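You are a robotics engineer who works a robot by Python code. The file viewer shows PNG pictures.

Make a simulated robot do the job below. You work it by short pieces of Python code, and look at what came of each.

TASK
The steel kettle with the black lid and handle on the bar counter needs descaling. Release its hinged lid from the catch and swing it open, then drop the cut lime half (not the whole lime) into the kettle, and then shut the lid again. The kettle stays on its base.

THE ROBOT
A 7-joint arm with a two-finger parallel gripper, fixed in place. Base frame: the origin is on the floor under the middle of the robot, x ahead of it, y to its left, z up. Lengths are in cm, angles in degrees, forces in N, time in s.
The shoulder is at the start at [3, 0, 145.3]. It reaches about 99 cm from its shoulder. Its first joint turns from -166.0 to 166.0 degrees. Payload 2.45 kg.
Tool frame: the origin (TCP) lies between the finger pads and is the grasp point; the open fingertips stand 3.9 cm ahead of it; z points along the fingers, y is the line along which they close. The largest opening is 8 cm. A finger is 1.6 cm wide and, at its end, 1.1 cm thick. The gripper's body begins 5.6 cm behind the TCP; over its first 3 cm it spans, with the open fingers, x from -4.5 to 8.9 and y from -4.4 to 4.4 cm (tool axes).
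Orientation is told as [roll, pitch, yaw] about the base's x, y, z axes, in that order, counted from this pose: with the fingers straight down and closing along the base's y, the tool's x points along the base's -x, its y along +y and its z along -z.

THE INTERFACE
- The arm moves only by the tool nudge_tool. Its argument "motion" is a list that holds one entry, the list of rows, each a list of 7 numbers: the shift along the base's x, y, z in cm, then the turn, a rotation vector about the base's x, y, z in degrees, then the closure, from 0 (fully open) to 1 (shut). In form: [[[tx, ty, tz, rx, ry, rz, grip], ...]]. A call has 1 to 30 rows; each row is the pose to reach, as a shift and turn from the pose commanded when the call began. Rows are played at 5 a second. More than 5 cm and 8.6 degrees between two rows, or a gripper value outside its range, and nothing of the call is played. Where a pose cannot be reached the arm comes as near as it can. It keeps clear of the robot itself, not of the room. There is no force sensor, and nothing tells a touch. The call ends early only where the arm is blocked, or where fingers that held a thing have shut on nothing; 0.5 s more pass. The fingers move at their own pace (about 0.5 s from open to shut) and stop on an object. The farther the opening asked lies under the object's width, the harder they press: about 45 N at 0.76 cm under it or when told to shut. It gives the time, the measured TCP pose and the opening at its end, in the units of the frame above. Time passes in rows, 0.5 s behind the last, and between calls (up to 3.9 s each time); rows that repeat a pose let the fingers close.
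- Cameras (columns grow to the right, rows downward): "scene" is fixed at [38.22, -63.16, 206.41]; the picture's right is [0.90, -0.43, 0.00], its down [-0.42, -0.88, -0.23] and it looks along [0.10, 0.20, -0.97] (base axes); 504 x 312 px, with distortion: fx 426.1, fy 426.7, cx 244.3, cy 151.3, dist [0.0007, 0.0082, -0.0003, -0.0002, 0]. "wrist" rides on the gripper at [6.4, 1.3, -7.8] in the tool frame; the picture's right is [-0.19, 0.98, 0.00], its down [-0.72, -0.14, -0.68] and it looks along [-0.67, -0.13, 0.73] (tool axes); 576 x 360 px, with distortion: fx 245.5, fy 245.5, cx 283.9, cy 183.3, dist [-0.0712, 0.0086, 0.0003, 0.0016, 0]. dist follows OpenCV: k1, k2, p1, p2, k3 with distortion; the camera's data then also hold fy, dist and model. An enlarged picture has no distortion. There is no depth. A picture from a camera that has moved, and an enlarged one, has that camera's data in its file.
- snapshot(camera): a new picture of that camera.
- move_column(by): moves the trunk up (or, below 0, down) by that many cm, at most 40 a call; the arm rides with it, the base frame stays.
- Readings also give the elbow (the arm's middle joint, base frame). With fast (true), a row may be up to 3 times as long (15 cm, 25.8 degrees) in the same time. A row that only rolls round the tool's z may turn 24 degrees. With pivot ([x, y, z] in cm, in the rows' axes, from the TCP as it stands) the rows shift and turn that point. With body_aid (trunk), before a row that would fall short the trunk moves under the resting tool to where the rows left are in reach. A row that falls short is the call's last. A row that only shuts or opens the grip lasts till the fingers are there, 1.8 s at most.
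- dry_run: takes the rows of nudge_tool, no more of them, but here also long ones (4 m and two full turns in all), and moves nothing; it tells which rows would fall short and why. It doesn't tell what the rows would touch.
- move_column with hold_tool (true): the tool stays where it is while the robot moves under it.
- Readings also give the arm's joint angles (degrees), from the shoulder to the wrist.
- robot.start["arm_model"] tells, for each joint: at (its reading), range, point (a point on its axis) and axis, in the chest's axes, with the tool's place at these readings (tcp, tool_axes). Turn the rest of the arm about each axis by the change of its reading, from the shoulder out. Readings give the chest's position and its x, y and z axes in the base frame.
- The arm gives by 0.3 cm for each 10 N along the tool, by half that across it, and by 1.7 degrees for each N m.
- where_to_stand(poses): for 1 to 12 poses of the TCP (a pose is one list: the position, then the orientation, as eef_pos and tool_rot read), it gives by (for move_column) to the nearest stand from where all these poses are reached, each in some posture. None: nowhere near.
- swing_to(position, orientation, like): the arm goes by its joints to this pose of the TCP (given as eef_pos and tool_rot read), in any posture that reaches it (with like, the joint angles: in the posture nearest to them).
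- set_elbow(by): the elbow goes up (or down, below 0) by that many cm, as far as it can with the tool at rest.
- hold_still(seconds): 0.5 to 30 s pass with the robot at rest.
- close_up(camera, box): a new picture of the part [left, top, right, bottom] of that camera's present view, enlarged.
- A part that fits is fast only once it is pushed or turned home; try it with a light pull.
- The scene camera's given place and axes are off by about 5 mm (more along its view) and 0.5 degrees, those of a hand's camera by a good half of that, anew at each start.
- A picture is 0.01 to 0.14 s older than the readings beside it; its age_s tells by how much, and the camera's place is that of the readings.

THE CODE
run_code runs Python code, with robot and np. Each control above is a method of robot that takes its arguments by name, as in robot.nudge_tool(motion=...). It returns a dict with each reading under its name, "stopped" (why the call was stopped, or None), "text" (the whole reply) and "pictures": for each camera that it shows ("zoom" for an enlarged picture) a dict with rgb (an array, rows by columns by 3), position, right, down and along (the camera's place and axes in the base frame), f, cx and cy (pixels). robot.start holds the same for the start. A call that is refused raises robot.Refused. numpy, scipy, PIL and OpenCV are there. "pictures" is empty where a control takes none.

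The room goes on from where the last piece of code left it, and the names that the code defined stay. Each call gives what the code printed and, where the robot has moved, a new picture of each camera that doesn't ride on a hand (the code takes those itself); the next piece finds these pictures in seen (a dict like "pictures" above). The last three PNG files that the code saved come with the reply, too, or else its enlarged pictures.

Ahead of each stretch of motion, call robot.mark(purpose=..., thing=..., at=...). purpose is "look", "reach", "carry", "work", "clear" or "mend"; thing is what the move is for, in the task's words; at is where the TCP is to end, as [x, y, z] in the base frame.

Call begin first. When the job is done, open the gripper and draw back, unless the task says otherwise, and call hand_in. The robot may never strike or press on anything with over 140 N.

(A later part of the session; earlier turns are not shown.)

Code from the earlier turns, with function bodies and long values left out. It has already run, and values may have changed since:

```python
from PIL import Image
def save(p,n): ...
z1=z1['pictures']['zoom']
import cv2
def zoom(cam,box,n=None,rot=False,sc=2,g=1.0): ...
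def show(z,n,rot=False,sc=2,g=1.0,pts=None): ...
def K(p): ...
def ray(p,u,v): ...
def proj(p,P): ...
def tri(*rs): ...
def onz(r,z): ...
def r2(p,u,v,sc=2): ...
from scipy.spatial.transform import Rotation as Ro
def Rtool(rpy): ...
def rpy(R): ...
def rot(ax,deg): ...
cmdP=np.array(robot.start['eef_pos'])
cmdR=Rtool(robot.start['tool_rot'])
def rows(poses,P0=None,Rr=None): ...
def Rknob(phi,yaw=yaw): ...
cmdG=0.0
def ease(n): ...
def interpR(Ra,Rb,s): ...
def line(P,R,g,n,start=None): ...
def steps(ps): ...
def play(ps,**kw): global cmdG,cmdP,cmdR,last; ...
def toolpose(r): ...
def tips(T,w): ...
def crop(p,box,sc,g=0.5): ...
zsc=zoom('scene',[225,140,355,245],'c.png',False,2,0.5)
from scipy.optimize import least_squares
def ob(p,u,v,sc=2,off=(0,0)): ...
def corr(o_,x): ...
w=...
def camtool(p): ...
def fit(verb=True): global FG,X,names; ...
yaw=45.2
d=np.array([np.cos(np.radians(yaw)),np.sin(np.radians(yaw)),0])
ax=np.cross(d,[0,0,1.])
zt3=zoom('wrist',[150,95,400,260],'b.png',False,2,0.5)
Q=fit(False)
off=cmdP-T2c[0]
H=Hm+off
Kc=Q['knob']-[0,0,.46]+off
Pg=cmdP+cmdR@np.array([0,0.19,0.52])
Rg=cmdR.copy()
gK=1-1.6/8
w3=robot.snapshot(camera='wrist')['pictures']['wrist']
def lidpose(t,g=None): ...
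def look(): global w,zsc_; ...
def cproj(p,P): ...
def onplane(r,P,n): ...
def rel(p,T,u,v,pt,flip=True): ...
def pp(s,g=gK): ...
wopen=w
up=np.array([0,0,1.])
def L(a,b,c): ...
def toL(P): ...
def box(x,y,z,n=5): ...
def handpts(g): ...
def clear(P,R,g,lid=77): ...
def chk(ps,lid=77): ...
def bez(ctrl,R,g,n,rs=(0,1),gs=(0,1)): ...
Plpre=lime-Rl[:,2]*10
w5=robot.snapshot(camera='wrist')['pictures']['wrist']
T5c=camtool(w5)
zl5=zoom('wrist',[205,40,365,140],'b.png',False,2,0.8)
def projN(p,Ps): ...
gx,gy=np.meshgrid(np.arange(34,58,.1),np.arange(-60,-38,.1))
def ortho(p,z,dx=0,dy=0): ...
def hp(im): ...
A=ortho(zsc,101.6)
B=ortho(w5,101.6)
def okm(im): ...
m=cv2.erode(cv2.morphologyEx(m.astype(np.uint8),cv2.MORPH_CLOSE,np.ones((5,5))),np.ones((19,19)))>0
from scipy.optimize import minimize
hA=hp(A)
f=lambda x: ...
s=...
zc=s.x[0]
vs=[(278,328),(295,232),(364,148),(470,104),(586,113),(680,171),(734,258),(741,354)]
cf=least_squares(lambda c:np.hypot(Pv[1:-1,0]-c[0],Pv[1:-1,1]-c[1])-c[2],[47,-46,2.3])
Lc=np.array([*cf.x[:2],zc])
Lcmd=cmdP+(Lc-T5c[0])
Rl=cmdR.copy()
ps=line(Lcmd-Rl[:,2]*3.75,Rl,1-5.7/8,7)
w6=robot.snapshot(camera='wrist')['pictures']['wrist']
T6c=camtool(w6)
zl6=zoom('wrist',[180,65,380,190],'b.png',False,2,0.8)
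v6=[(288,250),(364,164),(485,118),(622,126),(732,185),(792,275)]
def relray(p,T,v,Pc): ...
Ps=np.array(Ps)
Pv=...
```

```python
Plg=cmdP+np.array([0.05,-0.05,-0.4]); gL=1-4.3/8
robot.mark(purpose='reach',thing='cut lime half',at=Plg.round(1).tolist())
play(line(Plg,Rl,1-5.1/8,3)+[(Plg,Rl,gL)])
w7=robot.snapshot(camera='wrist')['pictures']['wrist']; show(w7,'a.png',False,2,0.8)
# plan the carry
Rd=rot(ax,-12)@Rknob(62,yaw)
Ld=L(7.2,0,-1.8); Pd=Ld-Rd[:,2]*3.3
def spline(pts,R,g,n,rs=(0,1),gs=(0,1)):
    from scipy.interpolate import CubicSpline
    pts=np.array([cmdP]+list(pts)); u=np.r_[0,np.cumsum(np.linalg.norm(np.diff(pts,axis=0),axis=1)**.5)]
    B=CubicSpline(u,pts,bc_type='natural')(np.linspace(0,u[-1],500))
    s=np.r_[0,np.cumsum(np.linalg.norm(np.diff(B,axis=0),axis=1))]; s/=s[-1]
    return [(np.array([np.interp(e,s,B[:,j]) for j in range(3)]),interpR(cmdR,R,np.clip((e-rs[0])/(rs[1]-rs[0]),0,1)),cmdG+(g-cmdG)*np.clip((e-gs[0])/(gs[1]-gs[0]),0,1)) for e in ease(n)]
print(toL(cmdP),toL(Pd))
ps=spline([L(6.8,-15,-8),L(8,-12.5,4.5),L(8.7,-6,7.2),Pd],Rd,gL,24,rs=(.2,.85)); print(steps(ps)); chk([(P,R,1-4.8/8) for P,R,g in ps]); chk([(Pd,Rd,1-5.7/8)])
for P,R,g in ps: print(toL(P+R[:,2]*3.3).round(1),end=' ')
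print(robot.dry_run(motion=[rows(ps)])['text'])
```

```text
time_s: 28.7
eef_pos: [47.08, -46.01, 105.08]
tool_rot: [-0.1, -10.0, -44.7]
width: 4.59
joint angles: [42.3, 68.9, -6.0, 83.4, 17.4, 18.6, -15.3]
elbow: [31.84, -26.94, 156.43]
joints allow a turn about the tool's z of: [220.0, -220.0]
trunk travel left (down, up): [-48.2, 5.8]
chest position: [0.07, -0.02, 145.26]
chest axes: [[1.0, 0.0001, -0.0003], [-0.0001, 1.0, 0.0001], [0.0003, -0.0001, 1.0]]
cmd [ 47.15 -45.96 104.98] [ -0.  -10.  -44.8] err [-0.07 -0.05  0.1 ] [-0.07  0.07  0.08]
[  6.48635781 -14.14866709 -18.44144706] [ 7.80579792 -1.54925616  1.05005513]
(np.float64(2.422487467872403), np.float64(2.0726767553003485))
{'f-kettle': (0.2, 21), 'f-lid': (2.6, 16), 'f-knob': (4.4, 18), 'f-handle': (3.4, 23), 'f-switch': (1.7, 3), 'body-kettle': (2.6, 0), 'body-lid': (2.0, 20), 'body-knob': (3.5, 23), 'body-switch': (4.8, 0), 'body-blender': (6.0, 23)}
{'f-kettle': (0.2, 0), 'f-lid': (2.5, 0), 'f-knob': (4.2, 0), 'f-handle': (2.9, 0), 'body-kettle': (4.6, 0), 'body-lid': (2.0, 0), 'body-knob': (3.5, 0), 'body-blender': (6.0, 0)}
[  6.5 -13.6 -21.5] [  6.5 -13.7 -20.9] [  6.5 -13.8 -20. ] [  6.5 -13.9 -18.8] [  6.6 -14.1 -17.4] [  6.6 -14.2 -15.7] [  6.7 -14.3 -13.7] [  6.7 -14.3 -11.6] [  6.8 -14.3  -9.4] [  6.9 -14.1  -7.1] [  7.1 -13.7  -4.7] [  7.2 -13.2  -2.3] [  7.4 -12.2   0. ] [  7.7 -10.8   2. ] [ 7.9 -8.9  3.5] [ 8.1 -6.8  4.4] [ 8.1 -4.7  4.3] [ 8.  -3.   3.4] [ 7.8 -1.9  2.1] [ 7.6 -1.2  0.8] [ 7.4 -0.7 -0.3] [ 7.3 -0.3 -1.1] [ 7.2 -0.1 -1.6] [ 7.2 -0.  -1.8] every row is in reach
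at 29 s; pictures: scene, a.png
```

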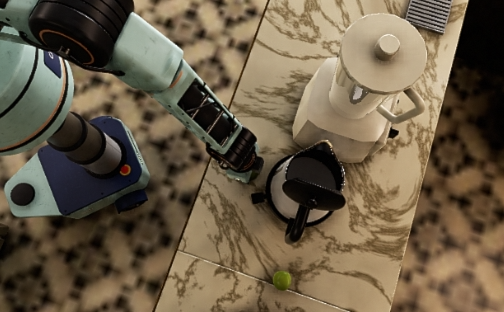

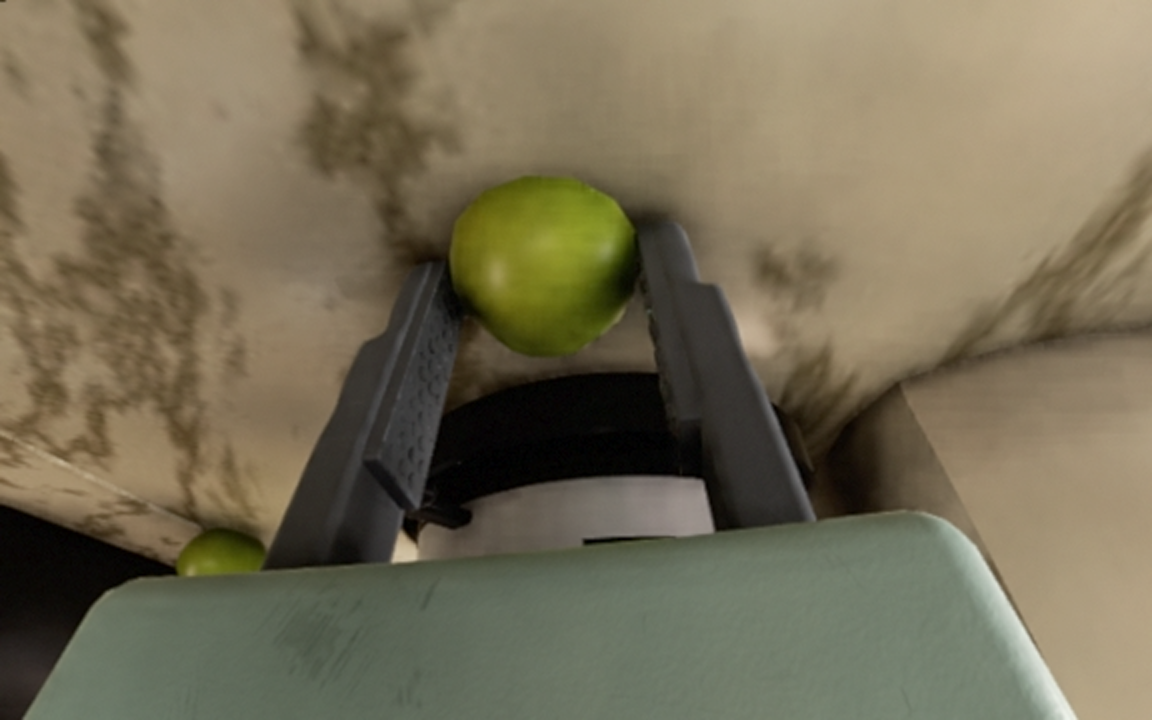

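```python
Ld=L(6.7,0,-1.2); Pd=Ld-Rd[:,2]*3.3; Pov=Pd-Rd[:,2]*3.3
ps=spline([L(6.8,-15,-8),L(7.8,-12.8,4.5),L(8.4,-6.5,7.2),Pov],Rd,gL,22,rs=(.2,.9)); print(steps(ps)); chk([(P,R,1-4.7/8) for P,R,g in ps]); chk([(Pd,Rd,1-5.5/8)])
robot.mark(purpose='carry',thing='cut lime half',at=Pd.round(1).tolist())
play(ps); look()
```

```text
(np.float64(2.3878923951061855), np.float64(2.098668657278959))
{'f-kettle': (1.0, 21), 'f-lid': (2.3, 16), 'f-knob': (4.0, 20), 'f-handle': (4.6, 21), 'f-switch': (1.7, 3), 'body-kettle': (2.6, 0), 'body-lid': (2.0, 21), 'body-knob': (5.3, 21), 'body-switch': (4.8, 0)}
{'f-kettle': (0.7, 0), 'f-lid': (2.0, 0), 'f-knob': (3.6, 0), 'f-handle': (2.5, 0), 'body-kettle': (5.0, 0), 'body-lid': (1.4, 0), 'body-knob': (3.0, 0)}
time_s: 33.5
eef_pos: [55.89, -52.77, 127.95]
tool_rot: [-13.3, -27.2, -38.7]
width: 4.59
joint angles: [28.0, 54.0, -22.6, 79.2, 11.4, 21.9, -5.0]
elbow: [33.05, -17.69, 166.29]
joints allow a turn about the tool's z of: [210.0, -220.0]
trunk travel left (down, up): [-48.2, 5.8]
chest position: [0.07, -0.03, 145.26]
chest axes: [[1.0, 0.0001, -0.0003], [-0.0001, 1.0, 0.0002], [0.0003, -0.0002, 1.0]]
cmd [ 55.99 -52.74 127.92] [-13.5 -27.3 -38.5] err [-0.1  -0.03  0.03] [ 0.25 -0.02 -0.1 ]
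at 34 s; pictures: scene, a.png, c.png
```

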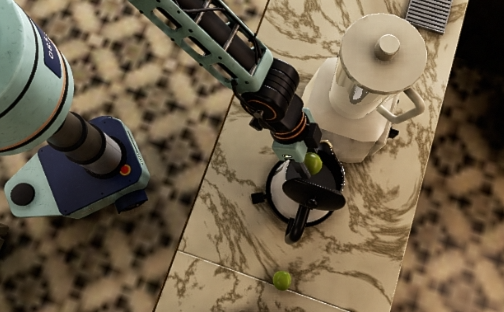

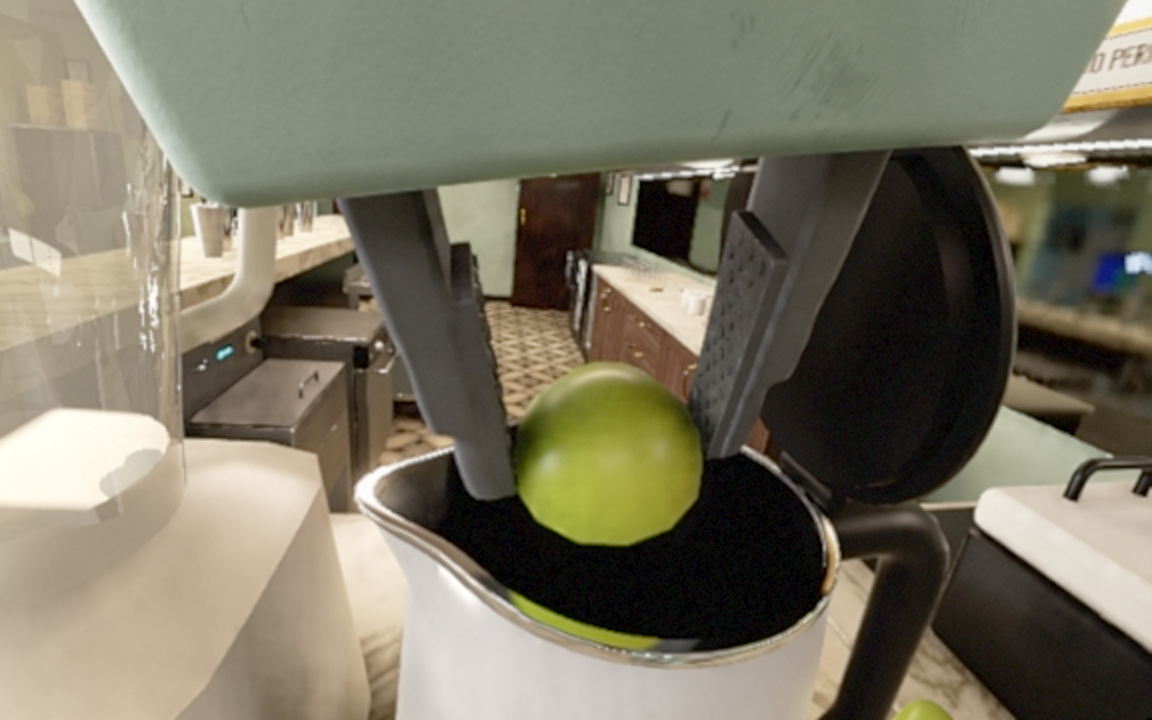

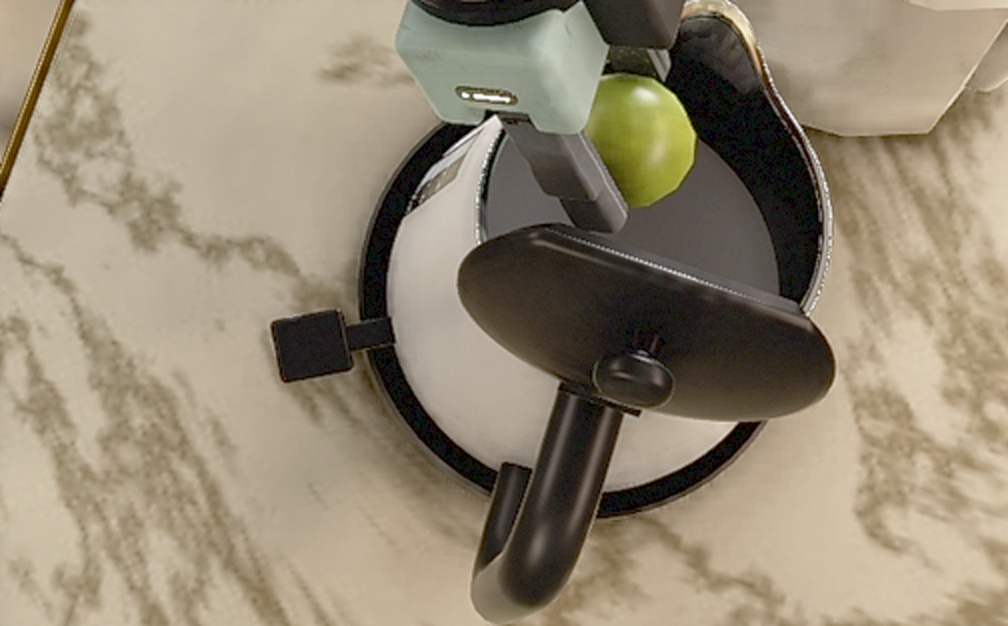

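```python
robot.mark(purpose='carry',thing='cut lime half',at=Pd.round(1).tolist())
play(line(Pd,Rd,gL,5)+[(Pd,Rd,1-5.5/8)]); look()
```

```text
time_s: 35.1
eef_pos: [56.59, -54.34, 125.02]
tool_rot: [-13.3, -27.2, -38.7]
width: 5.47
joint angles: [29.9, 58.5, -21.7, 74.8, 11.8, 21.8, -5.1]
elbow: [33.84, -19.46, 163.35]
joints allow a turn about the tool's z of: [210.0, -220.0]
trunk travel left (down, up): [-48.2, 5.8]
chest position: [0.07, -0.02, 145.26]
chest axes: [[1.0, 0.0001, -0.0004], [-0.0001, 1.0, 0.0001], [0.0004, -0.0001, 1.0]]
cmd [ 56.66 -54.26 125.07] [-13.5 -27.3 -38.5] err [-0.07 -0.08 -0.05] [ 0.25 -0.02 -0.1 ]
at 36 s; pictures: scene, a.png, c.png
```

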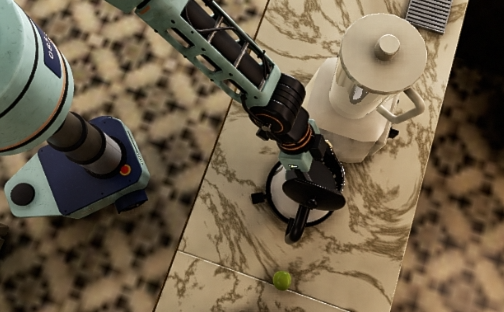

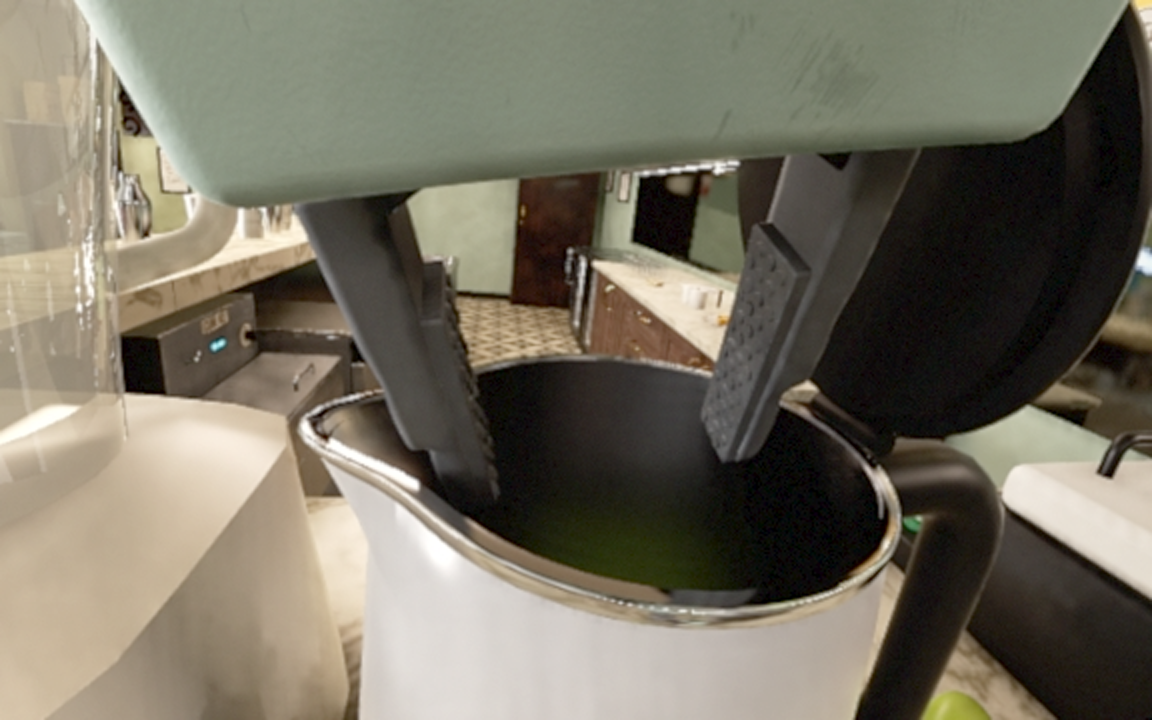

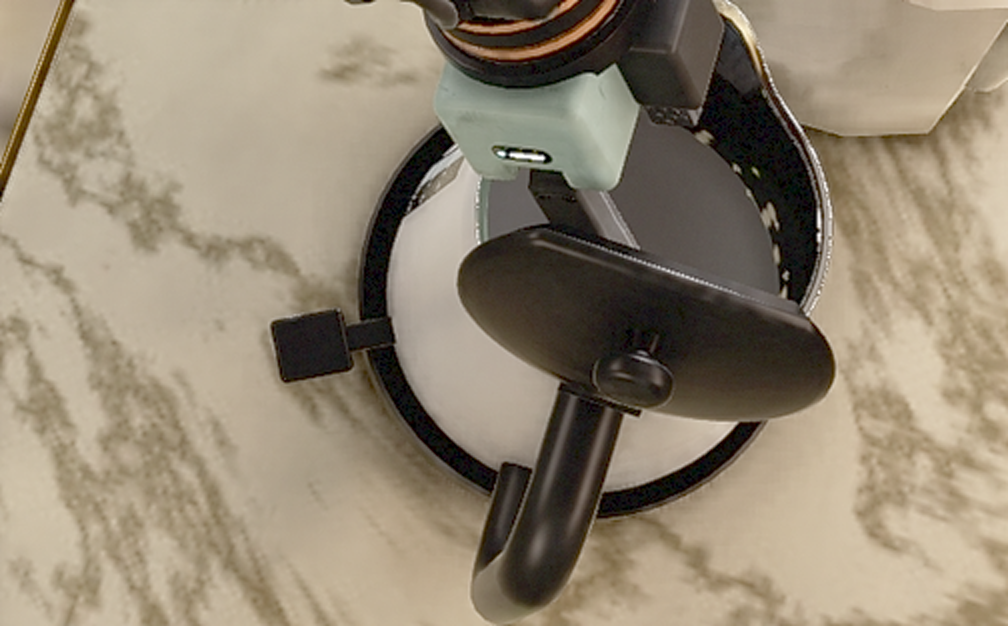

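```python
Topen=camtool(wopen)
kn,e_=tri(corr(ob(zsc_,633,386),X),corr(ob(wopen,1151-602,719-486),X)); print(kn,e_,toL(kn+off))
print(toL(H+rot(ax,77.5)@(Kc+[0,0,.46]-H)))
Pk,Rk,_=lidpose(78); Pkpre=Pk-Rk[:,2]*2.5; gP=1-3.6/8
print(toL(cmdP),toL(Pkpre))
ps=spline([L(8,-4.8,6.3),L(5,-11.5,9),L(-2,-11.3,9),L(-4.7,-5.2,8.5),Pkpre],Rk,gP,24,rs=(.22,.92),gs=(.05,.4)); print(steps(ps)); chk(ps[5:-4]); chk(ps)
for P,R,g in ps: print(toL(P).round(1),end=' ')
print(robot.dry_run(motion=[rows(ps)])['text'])
```

```text
[ 51.92 -61.34 131.19] [0.06, 0.06] [-0.78848389  0.0986049   7.64021952]
[-1.01328521e+00 -4.88032946e-03  7.89226337e+00]
[ 7.30579792 -1.54925616  1.65005513] [-3.74076792 -2.23895866  8.45170846]
(np.float64(1.9516965516396145), np.float64(8.037235848918654))
{'f-kettle': (2.0, 0), 'f-lid': (1.8, 2), 'f-knob': (2.6, 14), 'f-handle': (5.4, 14), 'body-lid': (3.1, 0)}
{'f-kettle': (0.5, 1), 'f-lid': (1.8, 7), 'f-knob': (1.0, 23), 'f-handle': (2.5, 0), 'body-kettle': (5.2, 0), 'body-lid': (1.4, 0), 'body-knob': (3.1, 0)}
[ 7.3 -1.6  1.8] [ 7.4 -1.8  2.2] [ 7.6 -2.1  2.8] [ 7.8 -2.6  3.7] [ 7.9 -3.2  4.7] [ 8.  -4.1  5.7] [ 8.  -5.3  6.7] [ 7.7 -6.8  7.5] [ 7.2 -8.4  8.1] [  6.4 -10.    8.6] [  5.1 -11.4   9. ] [  3.4 -12.3   9.2] [  1.4 -12.5   9.2] [ -0.5 -12.1   9.1] [ -2.1 -11.2   9. ] [-3.3 -9.9  8.8] [-4.1 -8.4  8.7] [-4.5 -6.9  8.6] [-4.7 -5.6  8.5] [-4.6 -4.4  8.5] [-4.3 -3.5  8.5] [-4.  -2.8  8.4] [-3.8 -2.4  8.5] [-3.7 -2.2  8.5] every row is in reach
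at 36 s; pictures: scene
```

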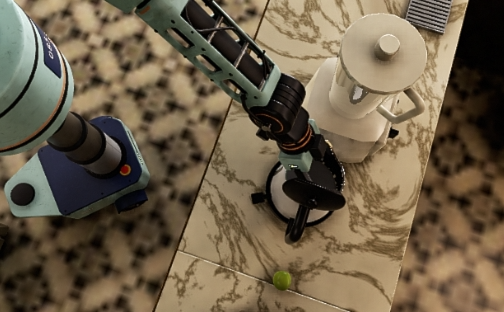

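```python
Pkpre=Pk-Rk[:,2]*2.8+np.array([0,0,-0.1])
ps=spline([L(8,-4.6,6.5),L(5.2,-12,9),L(-2.2,-11.7,9),L(-5,-5.5,8.5),Pkpre],Rk,gP,25,rs=(.24,.94),gs=(.0,.35)); print(steps(ps)); chk(ps[5:-4])
robot.mark(purpose='reach',thing='kettle lid',at=Pk.round(1).tolist())
play(ps); look(); w8=w; T8=camtool(w8)
zk8=zoom('wrist',[90,60,330,160],'b.png',False,2,0.45)
```

```text
(np.float64(1.9530667409881892), np.float64(7.729523766333035))
{'f-kettle': (2.2, 0), 'f-lid': (2.0, 3), 'f-knob': (2.8, 15), 'f-handle': (5.4, 15), 'body-lid': (3.0, 0)}
time_s: 41.5
eef_pos: [47.86, -61.74, 131.79]
tool_rot: [80.2, -7.1, -79.4]
width: 3.6
joint angles: [90.2, 76.1, 45.1, 63.8, 48.7, 52.6, -38.4]
elbow: [5.9, -40.06, 152.06]
joints allow a turn about the tool's z of: [220.0, -180.0]
trunk travel left (down, up): [-48.2, 5.8]
chest position: [0.06, -0.03, 145.24]
chest axes: [[1.0, 0.0001, -0.0003], [-0.0001, 1.0, 0.0002], [0.0003, -0.0002, 1.0]]
cmd [ 48.1  -61.66 131.82] [ 80.2  -7.  -79.2] err [-0.24 -0.08 -0.03] [-0.09  0.02 -0.22]
at 42 s; pictures: scene, a.png, c.png, b.png
```

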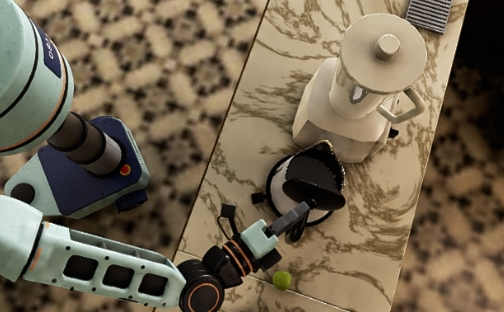

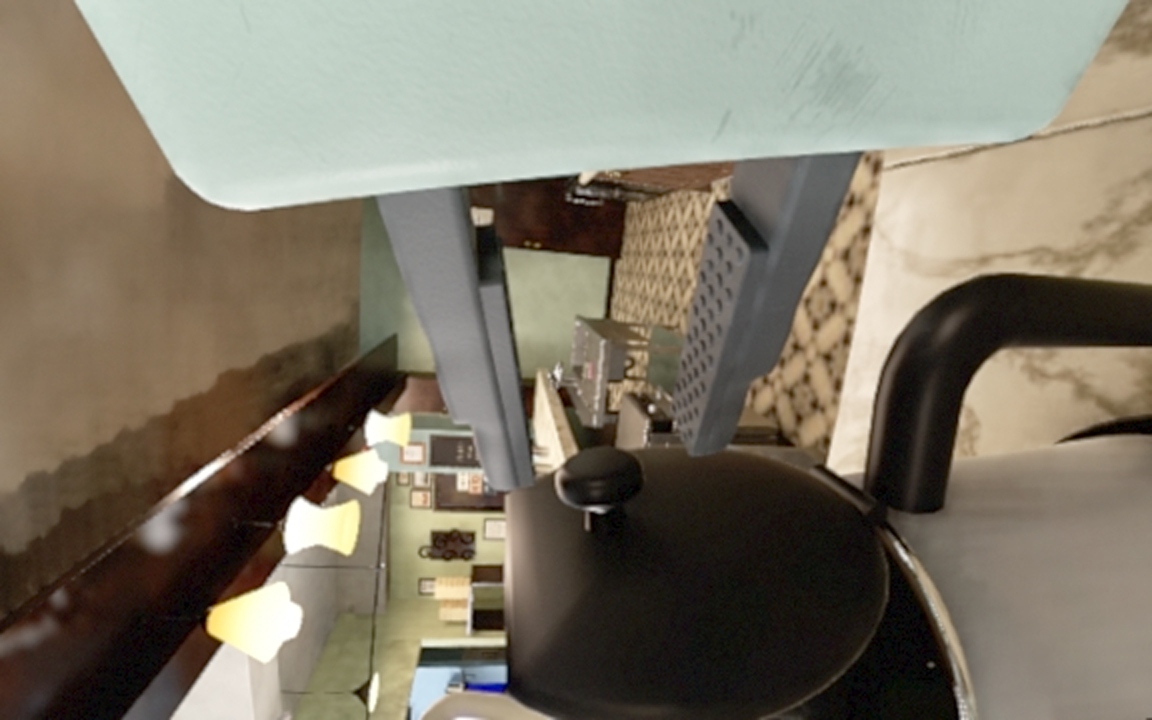

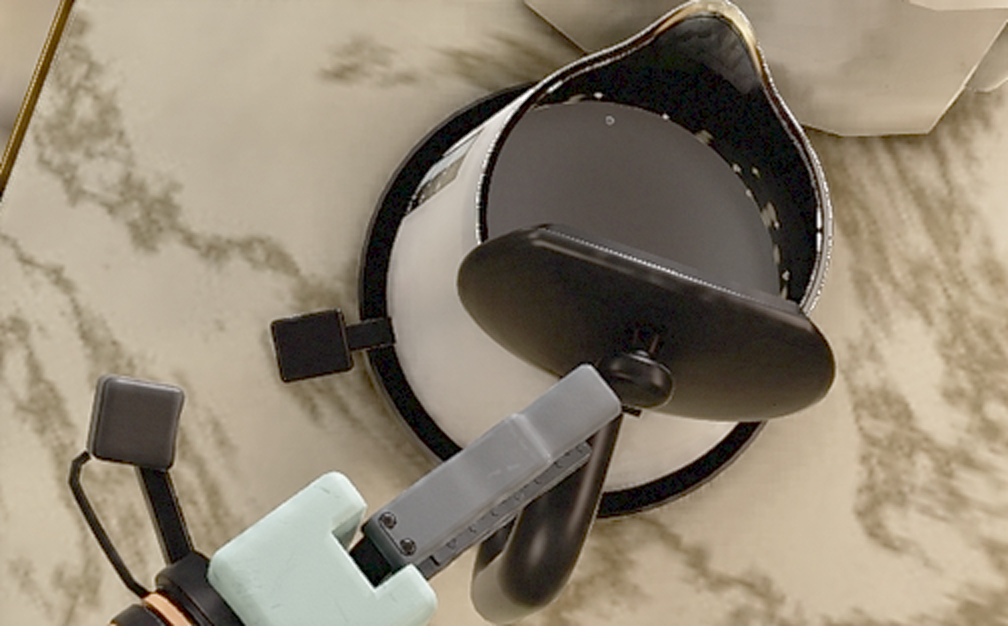

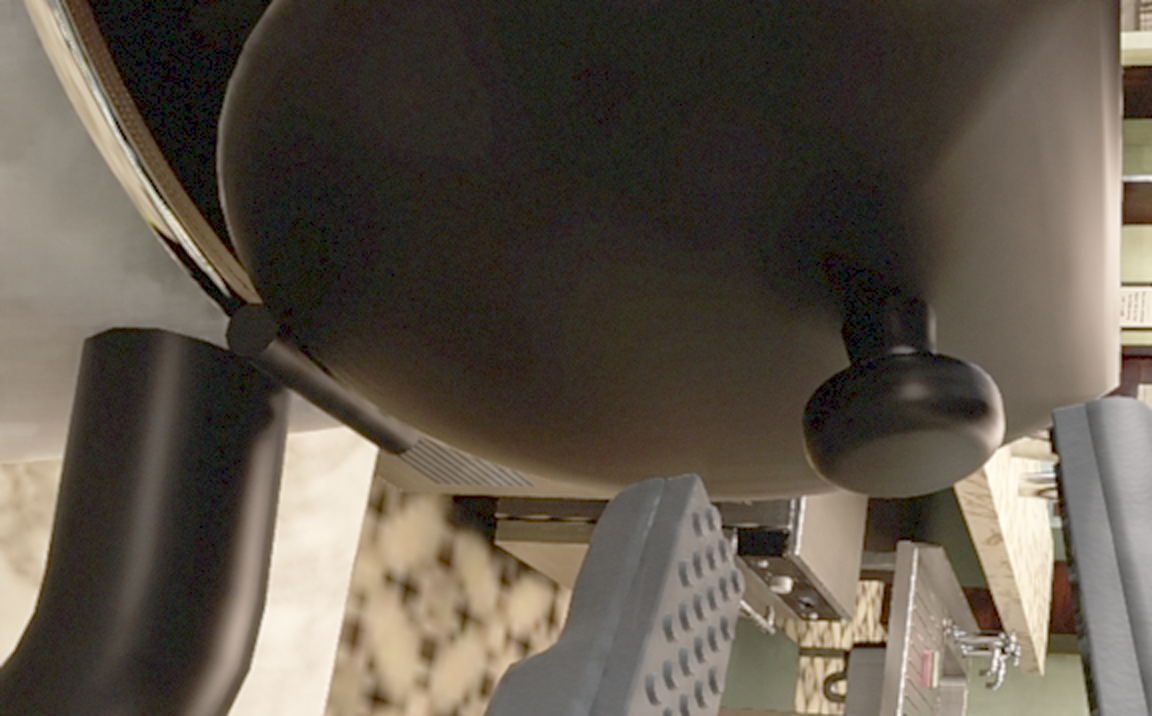

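```python
def relP(p,T,uv,Pref): 
    return onplane(relray(p,T,uv,cmdP),Pref,ax)
hn=relP(zk8,T8,(253,330),L(0,-1.37,0)); hf=relP(zk8,T8,(398,433),L(0,1.37,0)); kt=relP(zk8,T8,(910,463),H); kc=relP(zk8,T8,(904,424),H)
print(toL(hn),toL(hf),toL(kt),toL(kc))
v=toL(kt)-toL((hn+hf)/2); print(np.hypot(v[0],v[2]),np.degrees(np.arctan2(v[2],v[0])-np.arctan2(2.70,7.486)))
def ang(p,a,b): return np.arccos(r2(p,*a)[1]@r2(p,*b)[1])
print('cap dia',ang(zk8,(804,432),(1004,416))*np.linalg.norm(kc-relray(zk8,T8,(0,0),cmdP)[0]), ang(zt3,(480,230),(694,214))*np.linalg.norm(Q['knob']-[0,0,.46]-corr(ob(zt3,0,0),X)[0]))
print('cap in tool',cmdR.T@(kc-cmdP))
zi=zoom('wrist',[80,0,200,75],'a.png',True,2,0.4)
zi2=zoom('scene',[270,140,354,192],'b.png',False,2,0.5)
```

```text
[-0.2226194  -1.37        0.10049782] [-0.25862194  1.37        0.12636319] [-1.06843566e+00 -4.06065605e-15  7.94591907e+00] [-5.77584255e-01 -1.84054778e-15  7.82181109e+00]
7.876112922085751 76.20016978831714
cap dia 2.3827093088354414 2.387898448990401
cap in tool [3.43735839e-03 1.31528754e-01 4.20923859e+00]
at 42 s; pictures: a.png, b.png
```

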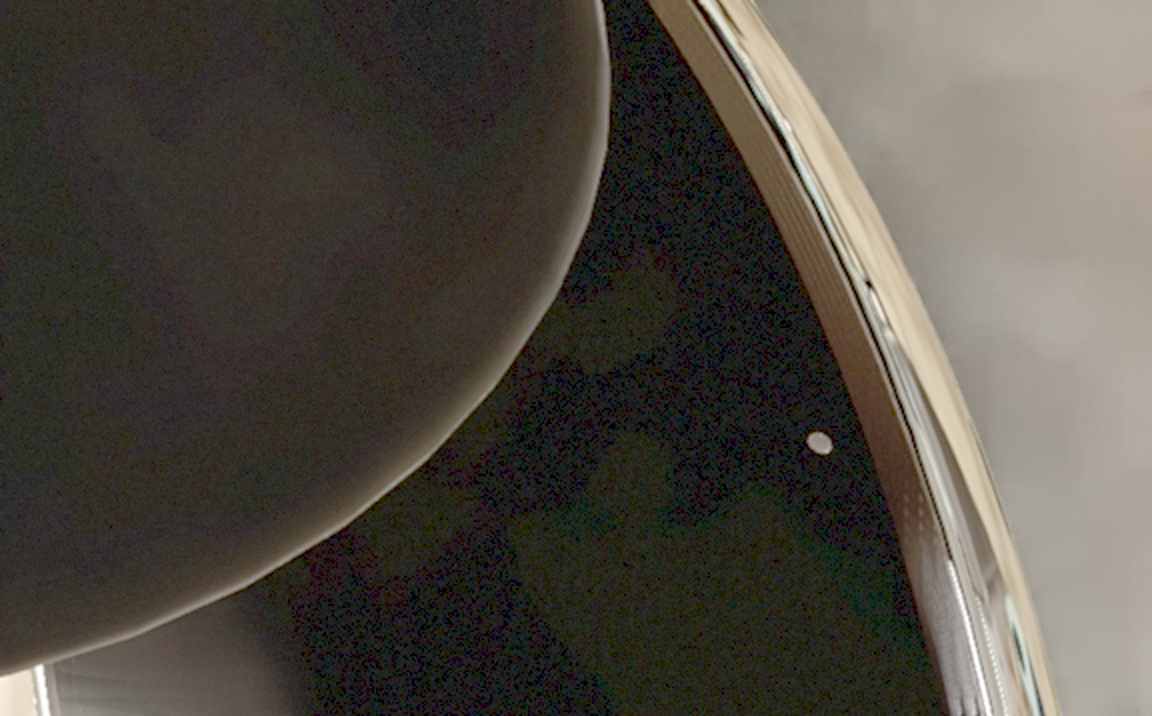

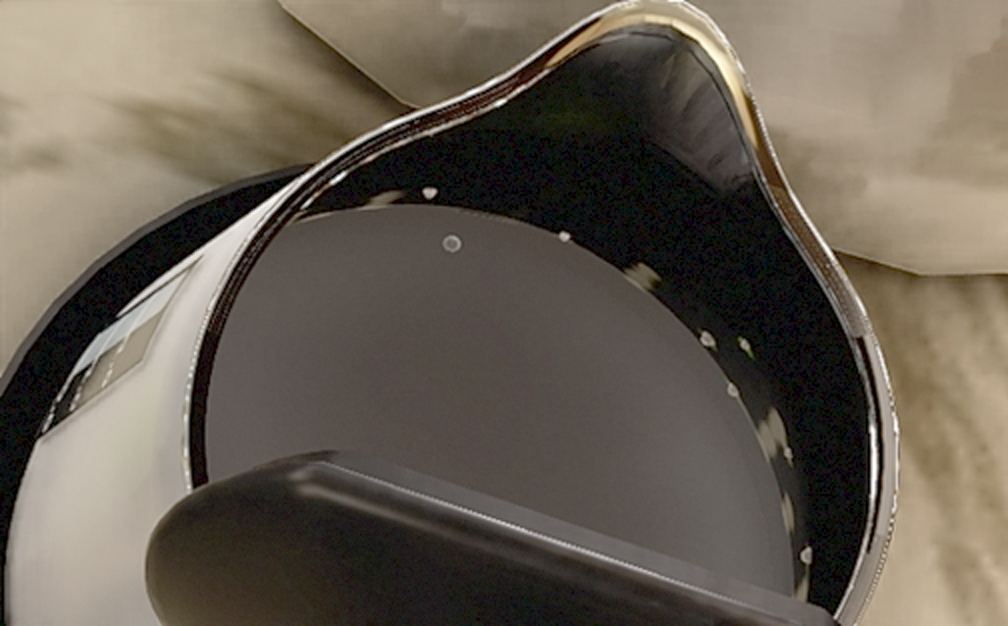

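```python
H2=H-0.22*d+0.08*up; t0=76.3
def lidpose2(t,g=None): return (H2+rot(ax,t)@(Pg-H),rot(ax,t)@Rg,gK if g is None else g)
Pk,Rk,_=lidpose2(t0); print('cap in tool at grasp',Rk.T@(kc-Pk))
c=Rk.T@(kc-Pk); dP=Rk@np.array([0,c[1],0]); Pk=Pk+dP
ps=line(Pk,Rk,gP,6); ps=[(P,R,gP if i<2 else 1-2.9/8) for i,(P,R,g) in enumerate(ps)]+[(Pk,Rk,gK)]
robot.mark(purpose='reach',thing='kettle lid',at=Pk.round(1).tolist())
play(ps); look(); w9=w; T9=camtool(w9)
zk9=zoom('wrist',[80,80,320,180],'b.png',False,2,0.45)
```

```text
cap in tool at grasp [ 0.02178542 -0.06022391  1.43427537]
time_s: 44.1
eef_pos: [50.74, -61.35, 131.34]
tool_rot: [78.7, -7.8, -78.9]
width: 2.4
joint angles: [87.1, 76.4, 44.7, 61.9, 48.5, 50.7, -37.8]
elbow: [7.75, -39.84, 152.3]
joints allow a turn about the tool's z of: [210.0, -180.0]
trunk travel left (down, up): [-48.2, 5.8]
chest position: [0.07, -0.04, 145.23]
chest axes: [[1.0, 0.0001, -0.0003], [-0.0001, 1.0, 0.0003], [0.0003, -0.0003, 1.0]]
cmd [ 50.82 -61.19 131.52] [ 78.8  -8.  -79. ] err [-0.08 -0.16 -0.18] [0.14 0.15 0.08]
at 44 s; pictures: scene, a.png, c.png, b.png
```

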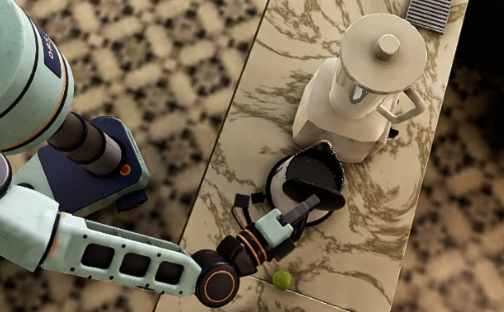

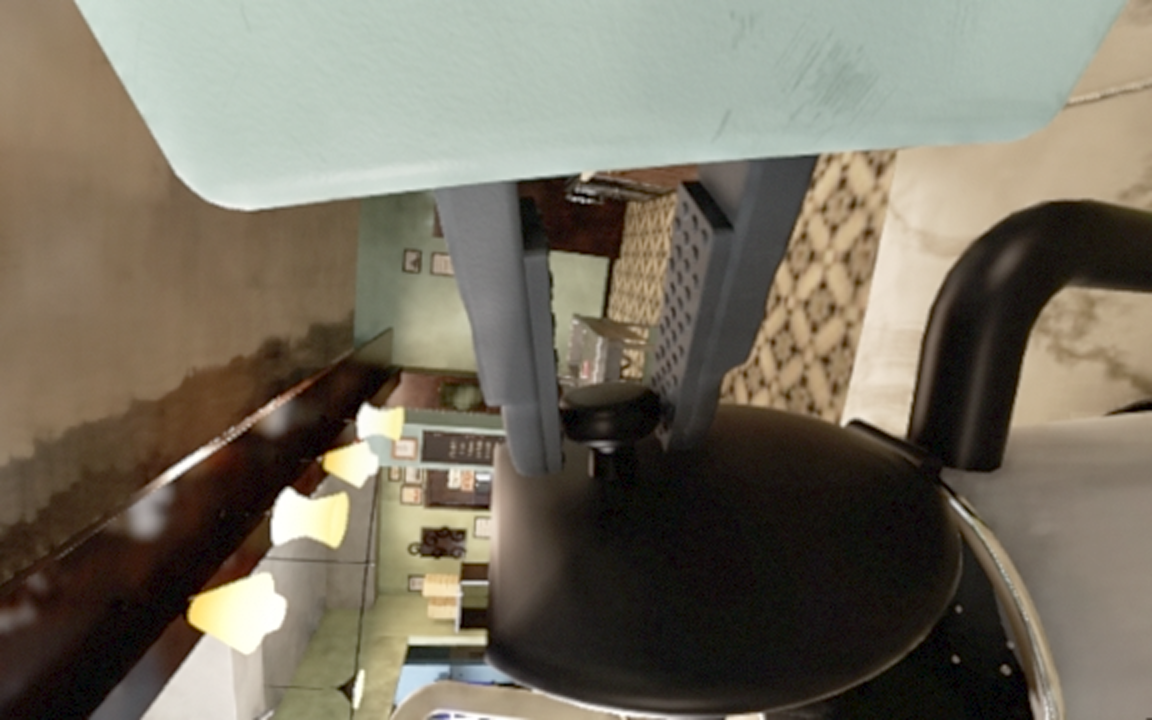

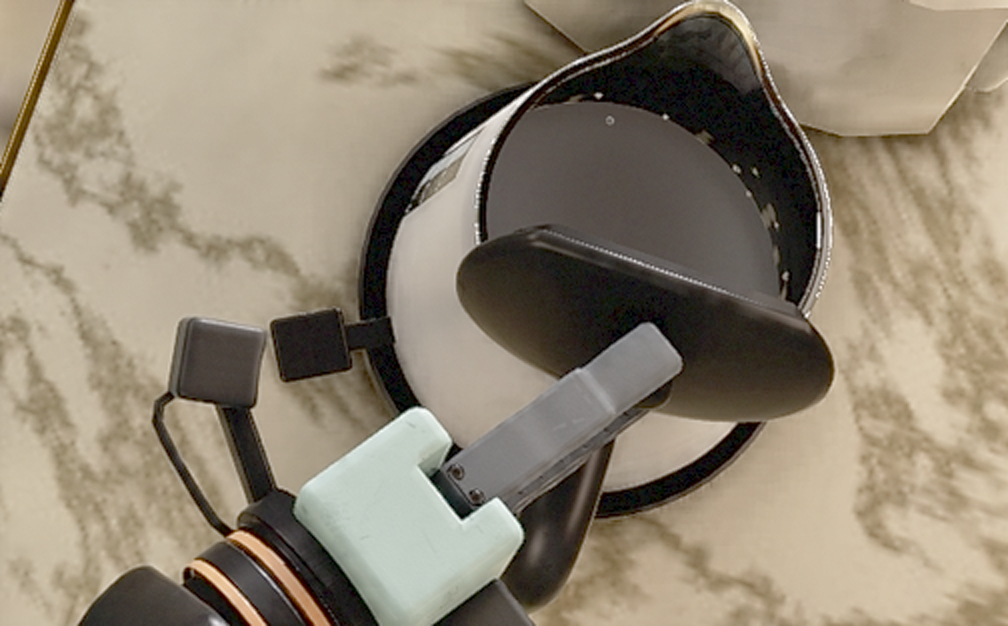

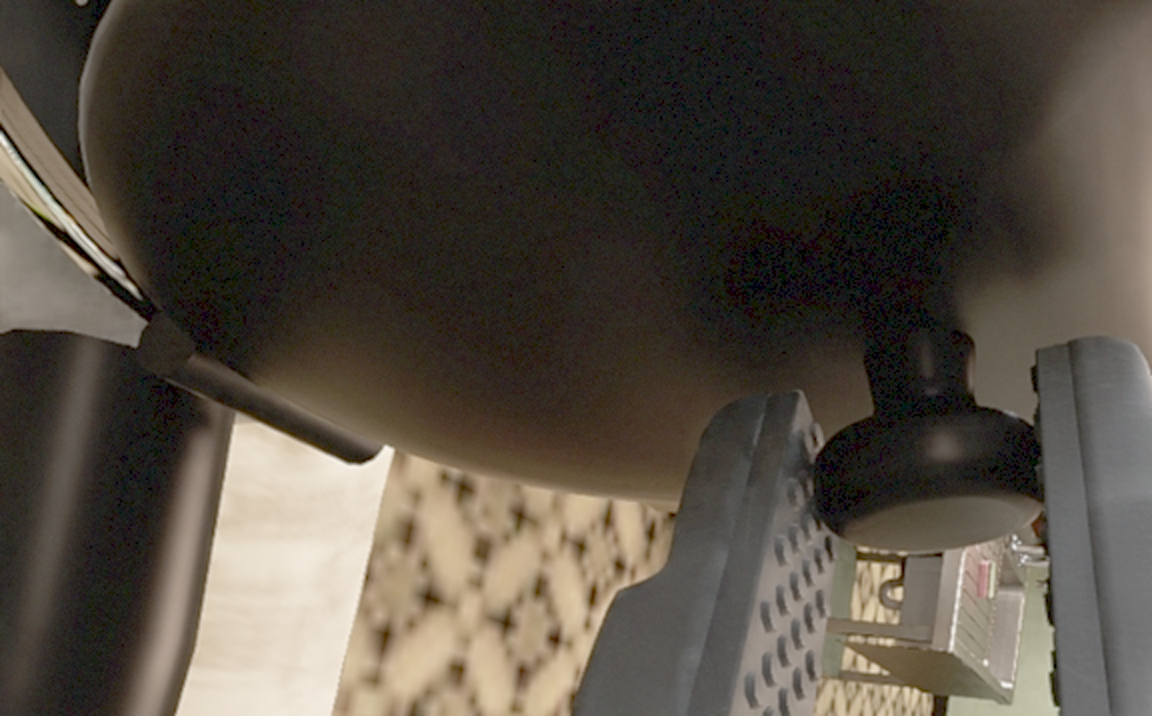

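```python
def closepose(t,dz=0):
    P,R,g=lidpose2(t); s=1-t/t0
    return (P+dP+s*0.15*d-dz*up,R,g)
ps=[closepose(t0*(1-s)) for s in ease(20)]; ps[-1]=closepose(0,0.05); ps+=[closepose(-0.3,0.12),closepose(-0.5,0.17)]
print(steps(ps),(ps[-1][0]-Pg).round(2))
robot.mark(purpose='work',thing='kettle lid',at=ps[-1][0].round(1).tolist())
play(ps); look(); w10=w
im=np.vstack([crop(w3,[20,0,450,190],2.5,0.6)[::-1,::-1],crop(w10,[20,0,450,190],2.5,0.6)[::-1,::-1]]); Image.fromarray(im).save('a.png')
```

```text
(np.float64(0.8277483734403949), np.float64(5.703425000000005)) [-0.04 -0.04 -0.21]
time_s: 48.7
eef_pos: [57.24, -54.92, 126.75]
tool_rot: [-0.3, -35.3, -44.4]
width: 2.4
joint angles: [41.0, 54.1, -7.2, 78.9, 23.0, 12.7, -19.8]
elbow: [28.97, -23.62, 165.83]
joints allow a turn about the tool's z of: [220.0, -220.0]
trunk travel left (down, up): [-48.2, 5.8]
chest position: [-0.05, 0.02, 145.35]
chest axes: [[1.0, 0.0001, 0.0001], [-0.0001, 1.0, 0.0003], [-0.0001, -0.0003, 1.0]]
cmd [ 57.29 -54.69 126.57] [ -0.6 -35.  -44.2] err [-0.05 -0.23  0.18] [-0.03 -0.39  0.03]
at 49 s; pictures: scene, c.png, a.png
```

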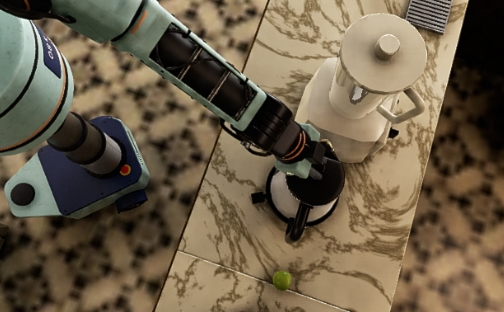

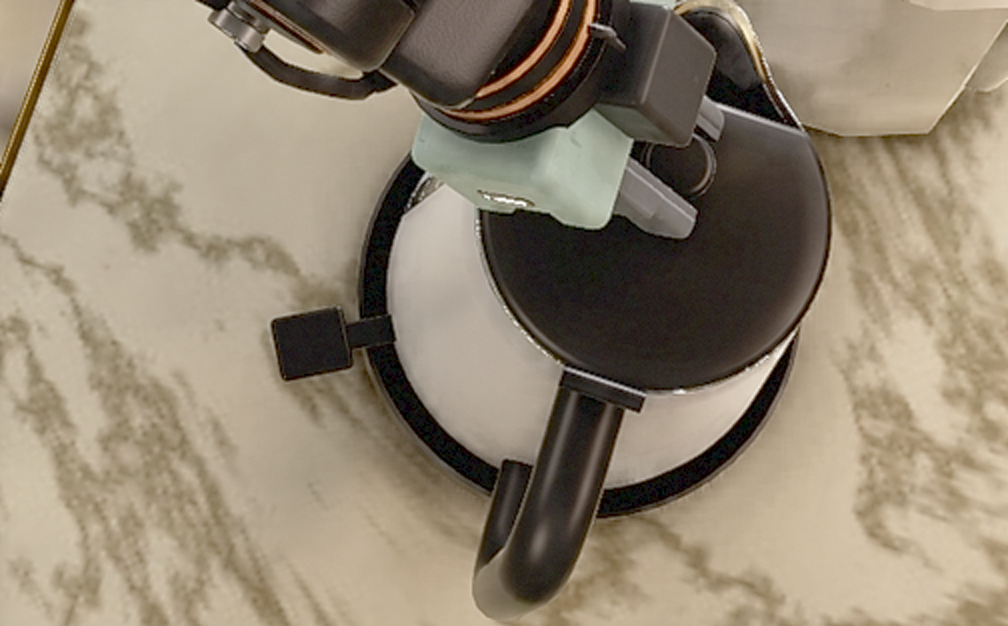

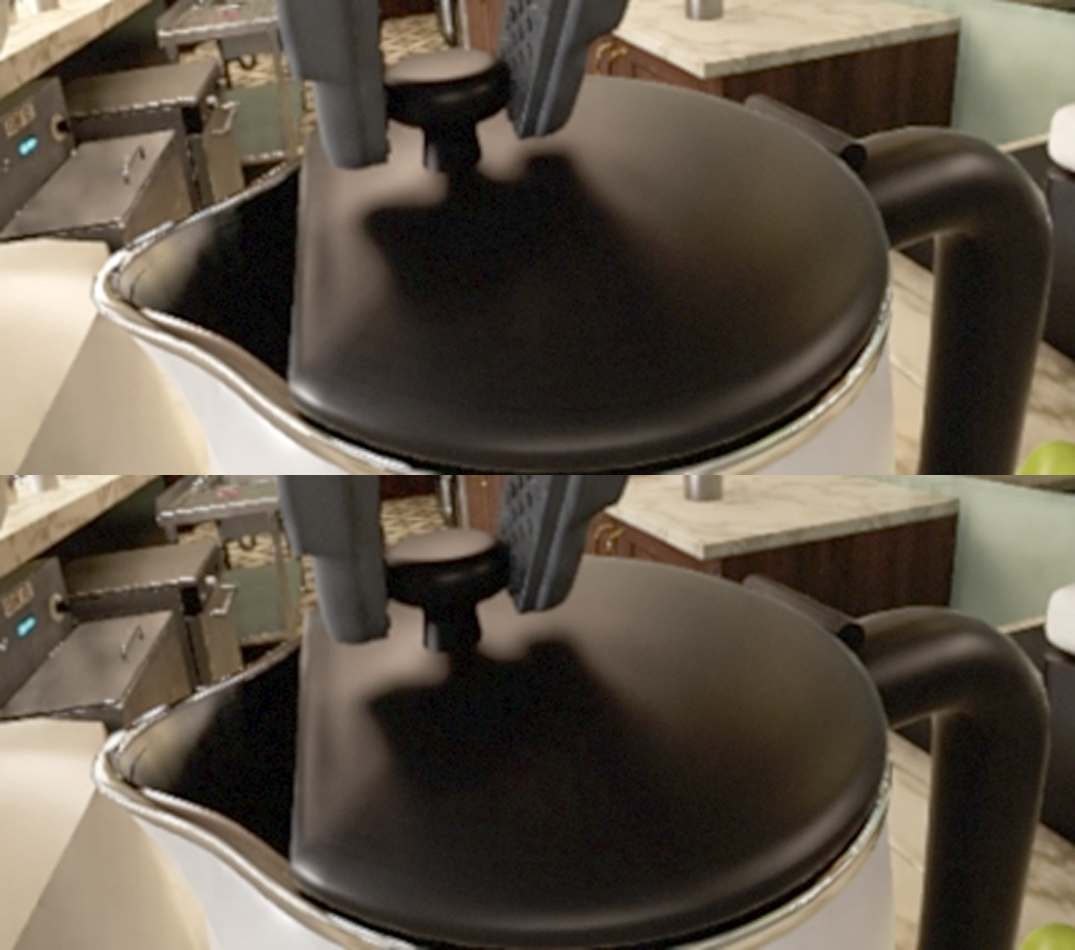

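```python
Pa,Ra=cmdP.copy(),cmdR.copy(); g1=1-3.0/8
Pb=Pa-Ra[:,2]*12-ax*8
robot.mark(purpose='clear',thing='kettle lid',at=Pb.round(1).tolist())
cmdG=g1
ps=[(Pa,Ra,g1)]+bez([Pa-Ra[:,2]*8,Pb],Ra,0.0,10,gs=(0.03,0.7)); print(steps(ps)); chk(ps[3:],lid=0)
play(ps)
w=robot.snapshot(camera='wrist')['pictures']['wrist']; show(w,'a.png',True,2,0.6)
zf=zoom('scene',[230,125,370,255]); 
Image.fromarray((255*(np.hstack([z1['rgb'],zf['rgb']])/255.)**.55).astype(np.uint8)).resize((1512,470)).save('b.png')
zf2=zoom('scene',[265,135,365,215],'c.png',False,2,0.5)
```

```text
(np.float64(2.6866261936869313), np.float64(0.0))
{'f-kettle': (3.4, 0), 'f-lid': (2.6, 0), 'f-knob': (1.9, 0), 'f-handle': (5.3, 0)}
time_s: 52.0
eef_pos: [46.72, -44.07, 136.47]
tool_rot: [-0.8, -35.1, -44.0]
width: 7.99
joint angles: [41.1, 28.8, -5.1, 110.6, 21.8, 5.8, -21.5]
elbow: [20.1, -15.44, 179.1]
joints allow a turn about the tool's z of: [240.0, -240.0]
trunk travel left (down, up): [-48.2, 5.8]
chest position: [-0.0, 0.05, 145.35]
chest axes: [[1.0, 0.0001, -0.0003], [-0.0001, 1.0, 0.0001], [0.0003, -0.0001, 1.0]]
cmd [ 46.77 -44.16 136.4 ] [ -0.6 -35.  -44.2] err [-0.05  0.09  0.07] [-0.18  0.03  0.14]
at 52 s; pictures: scene, a.png, b.png, c.png
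```

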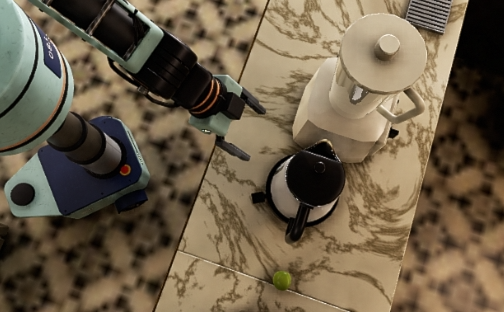

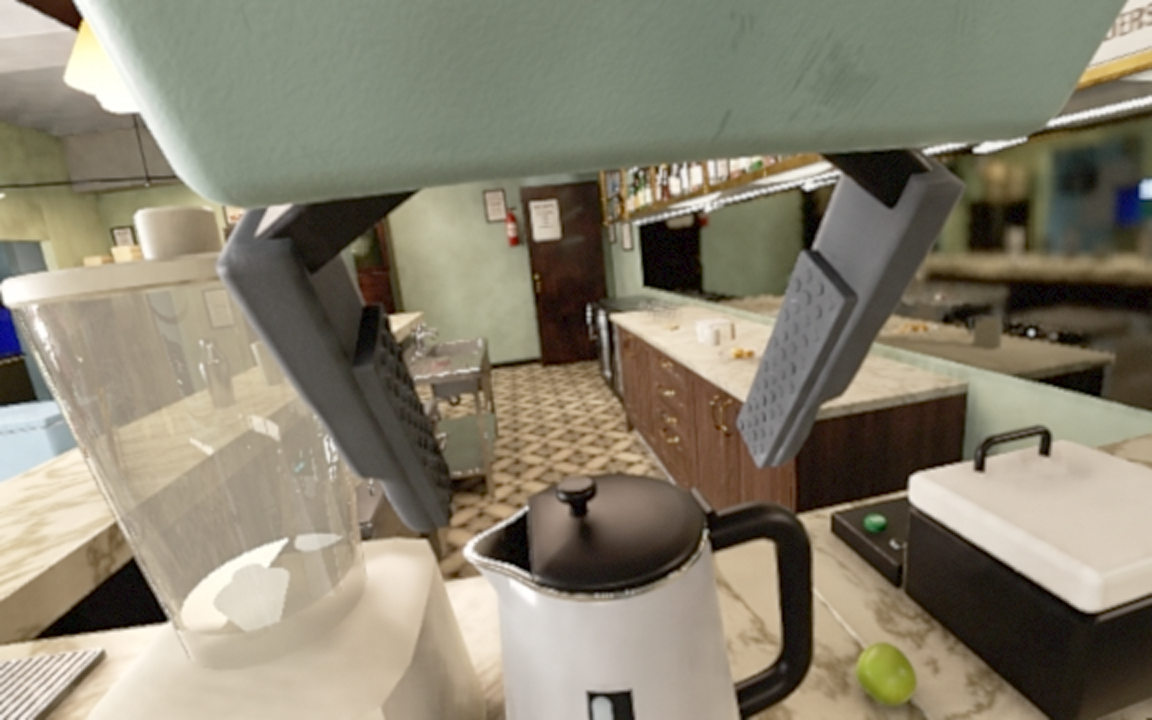

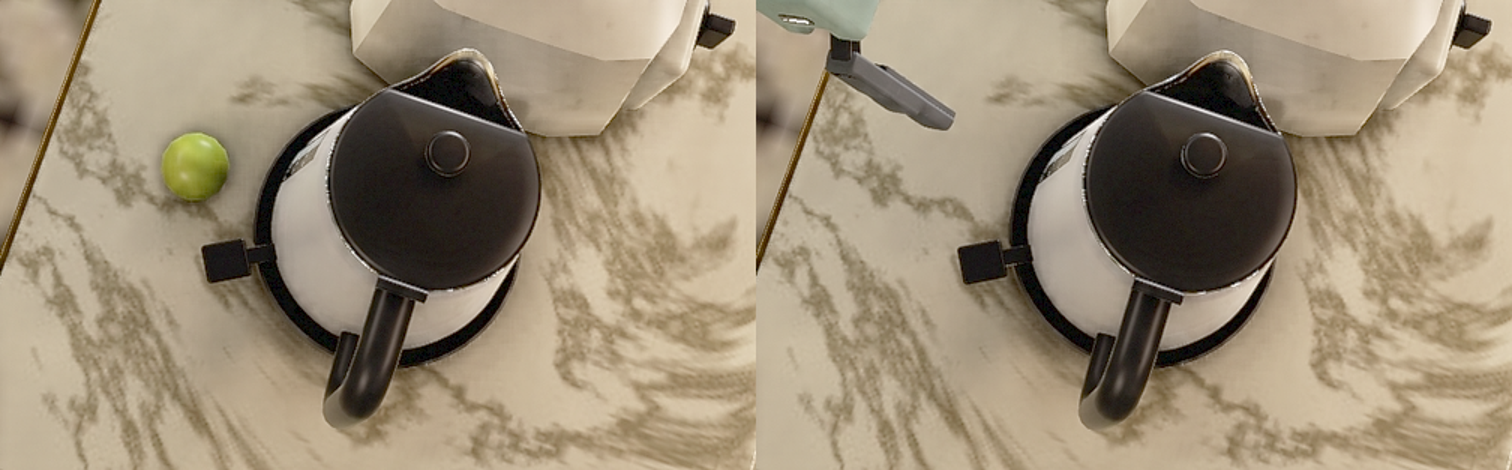

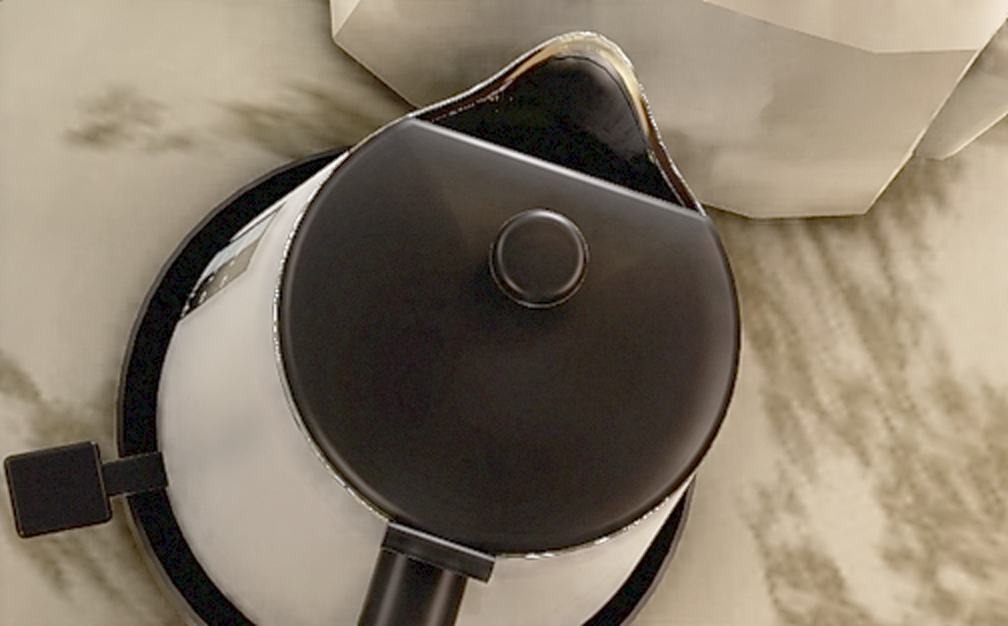

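Request:
hand_in()

```text
Handed in.
```

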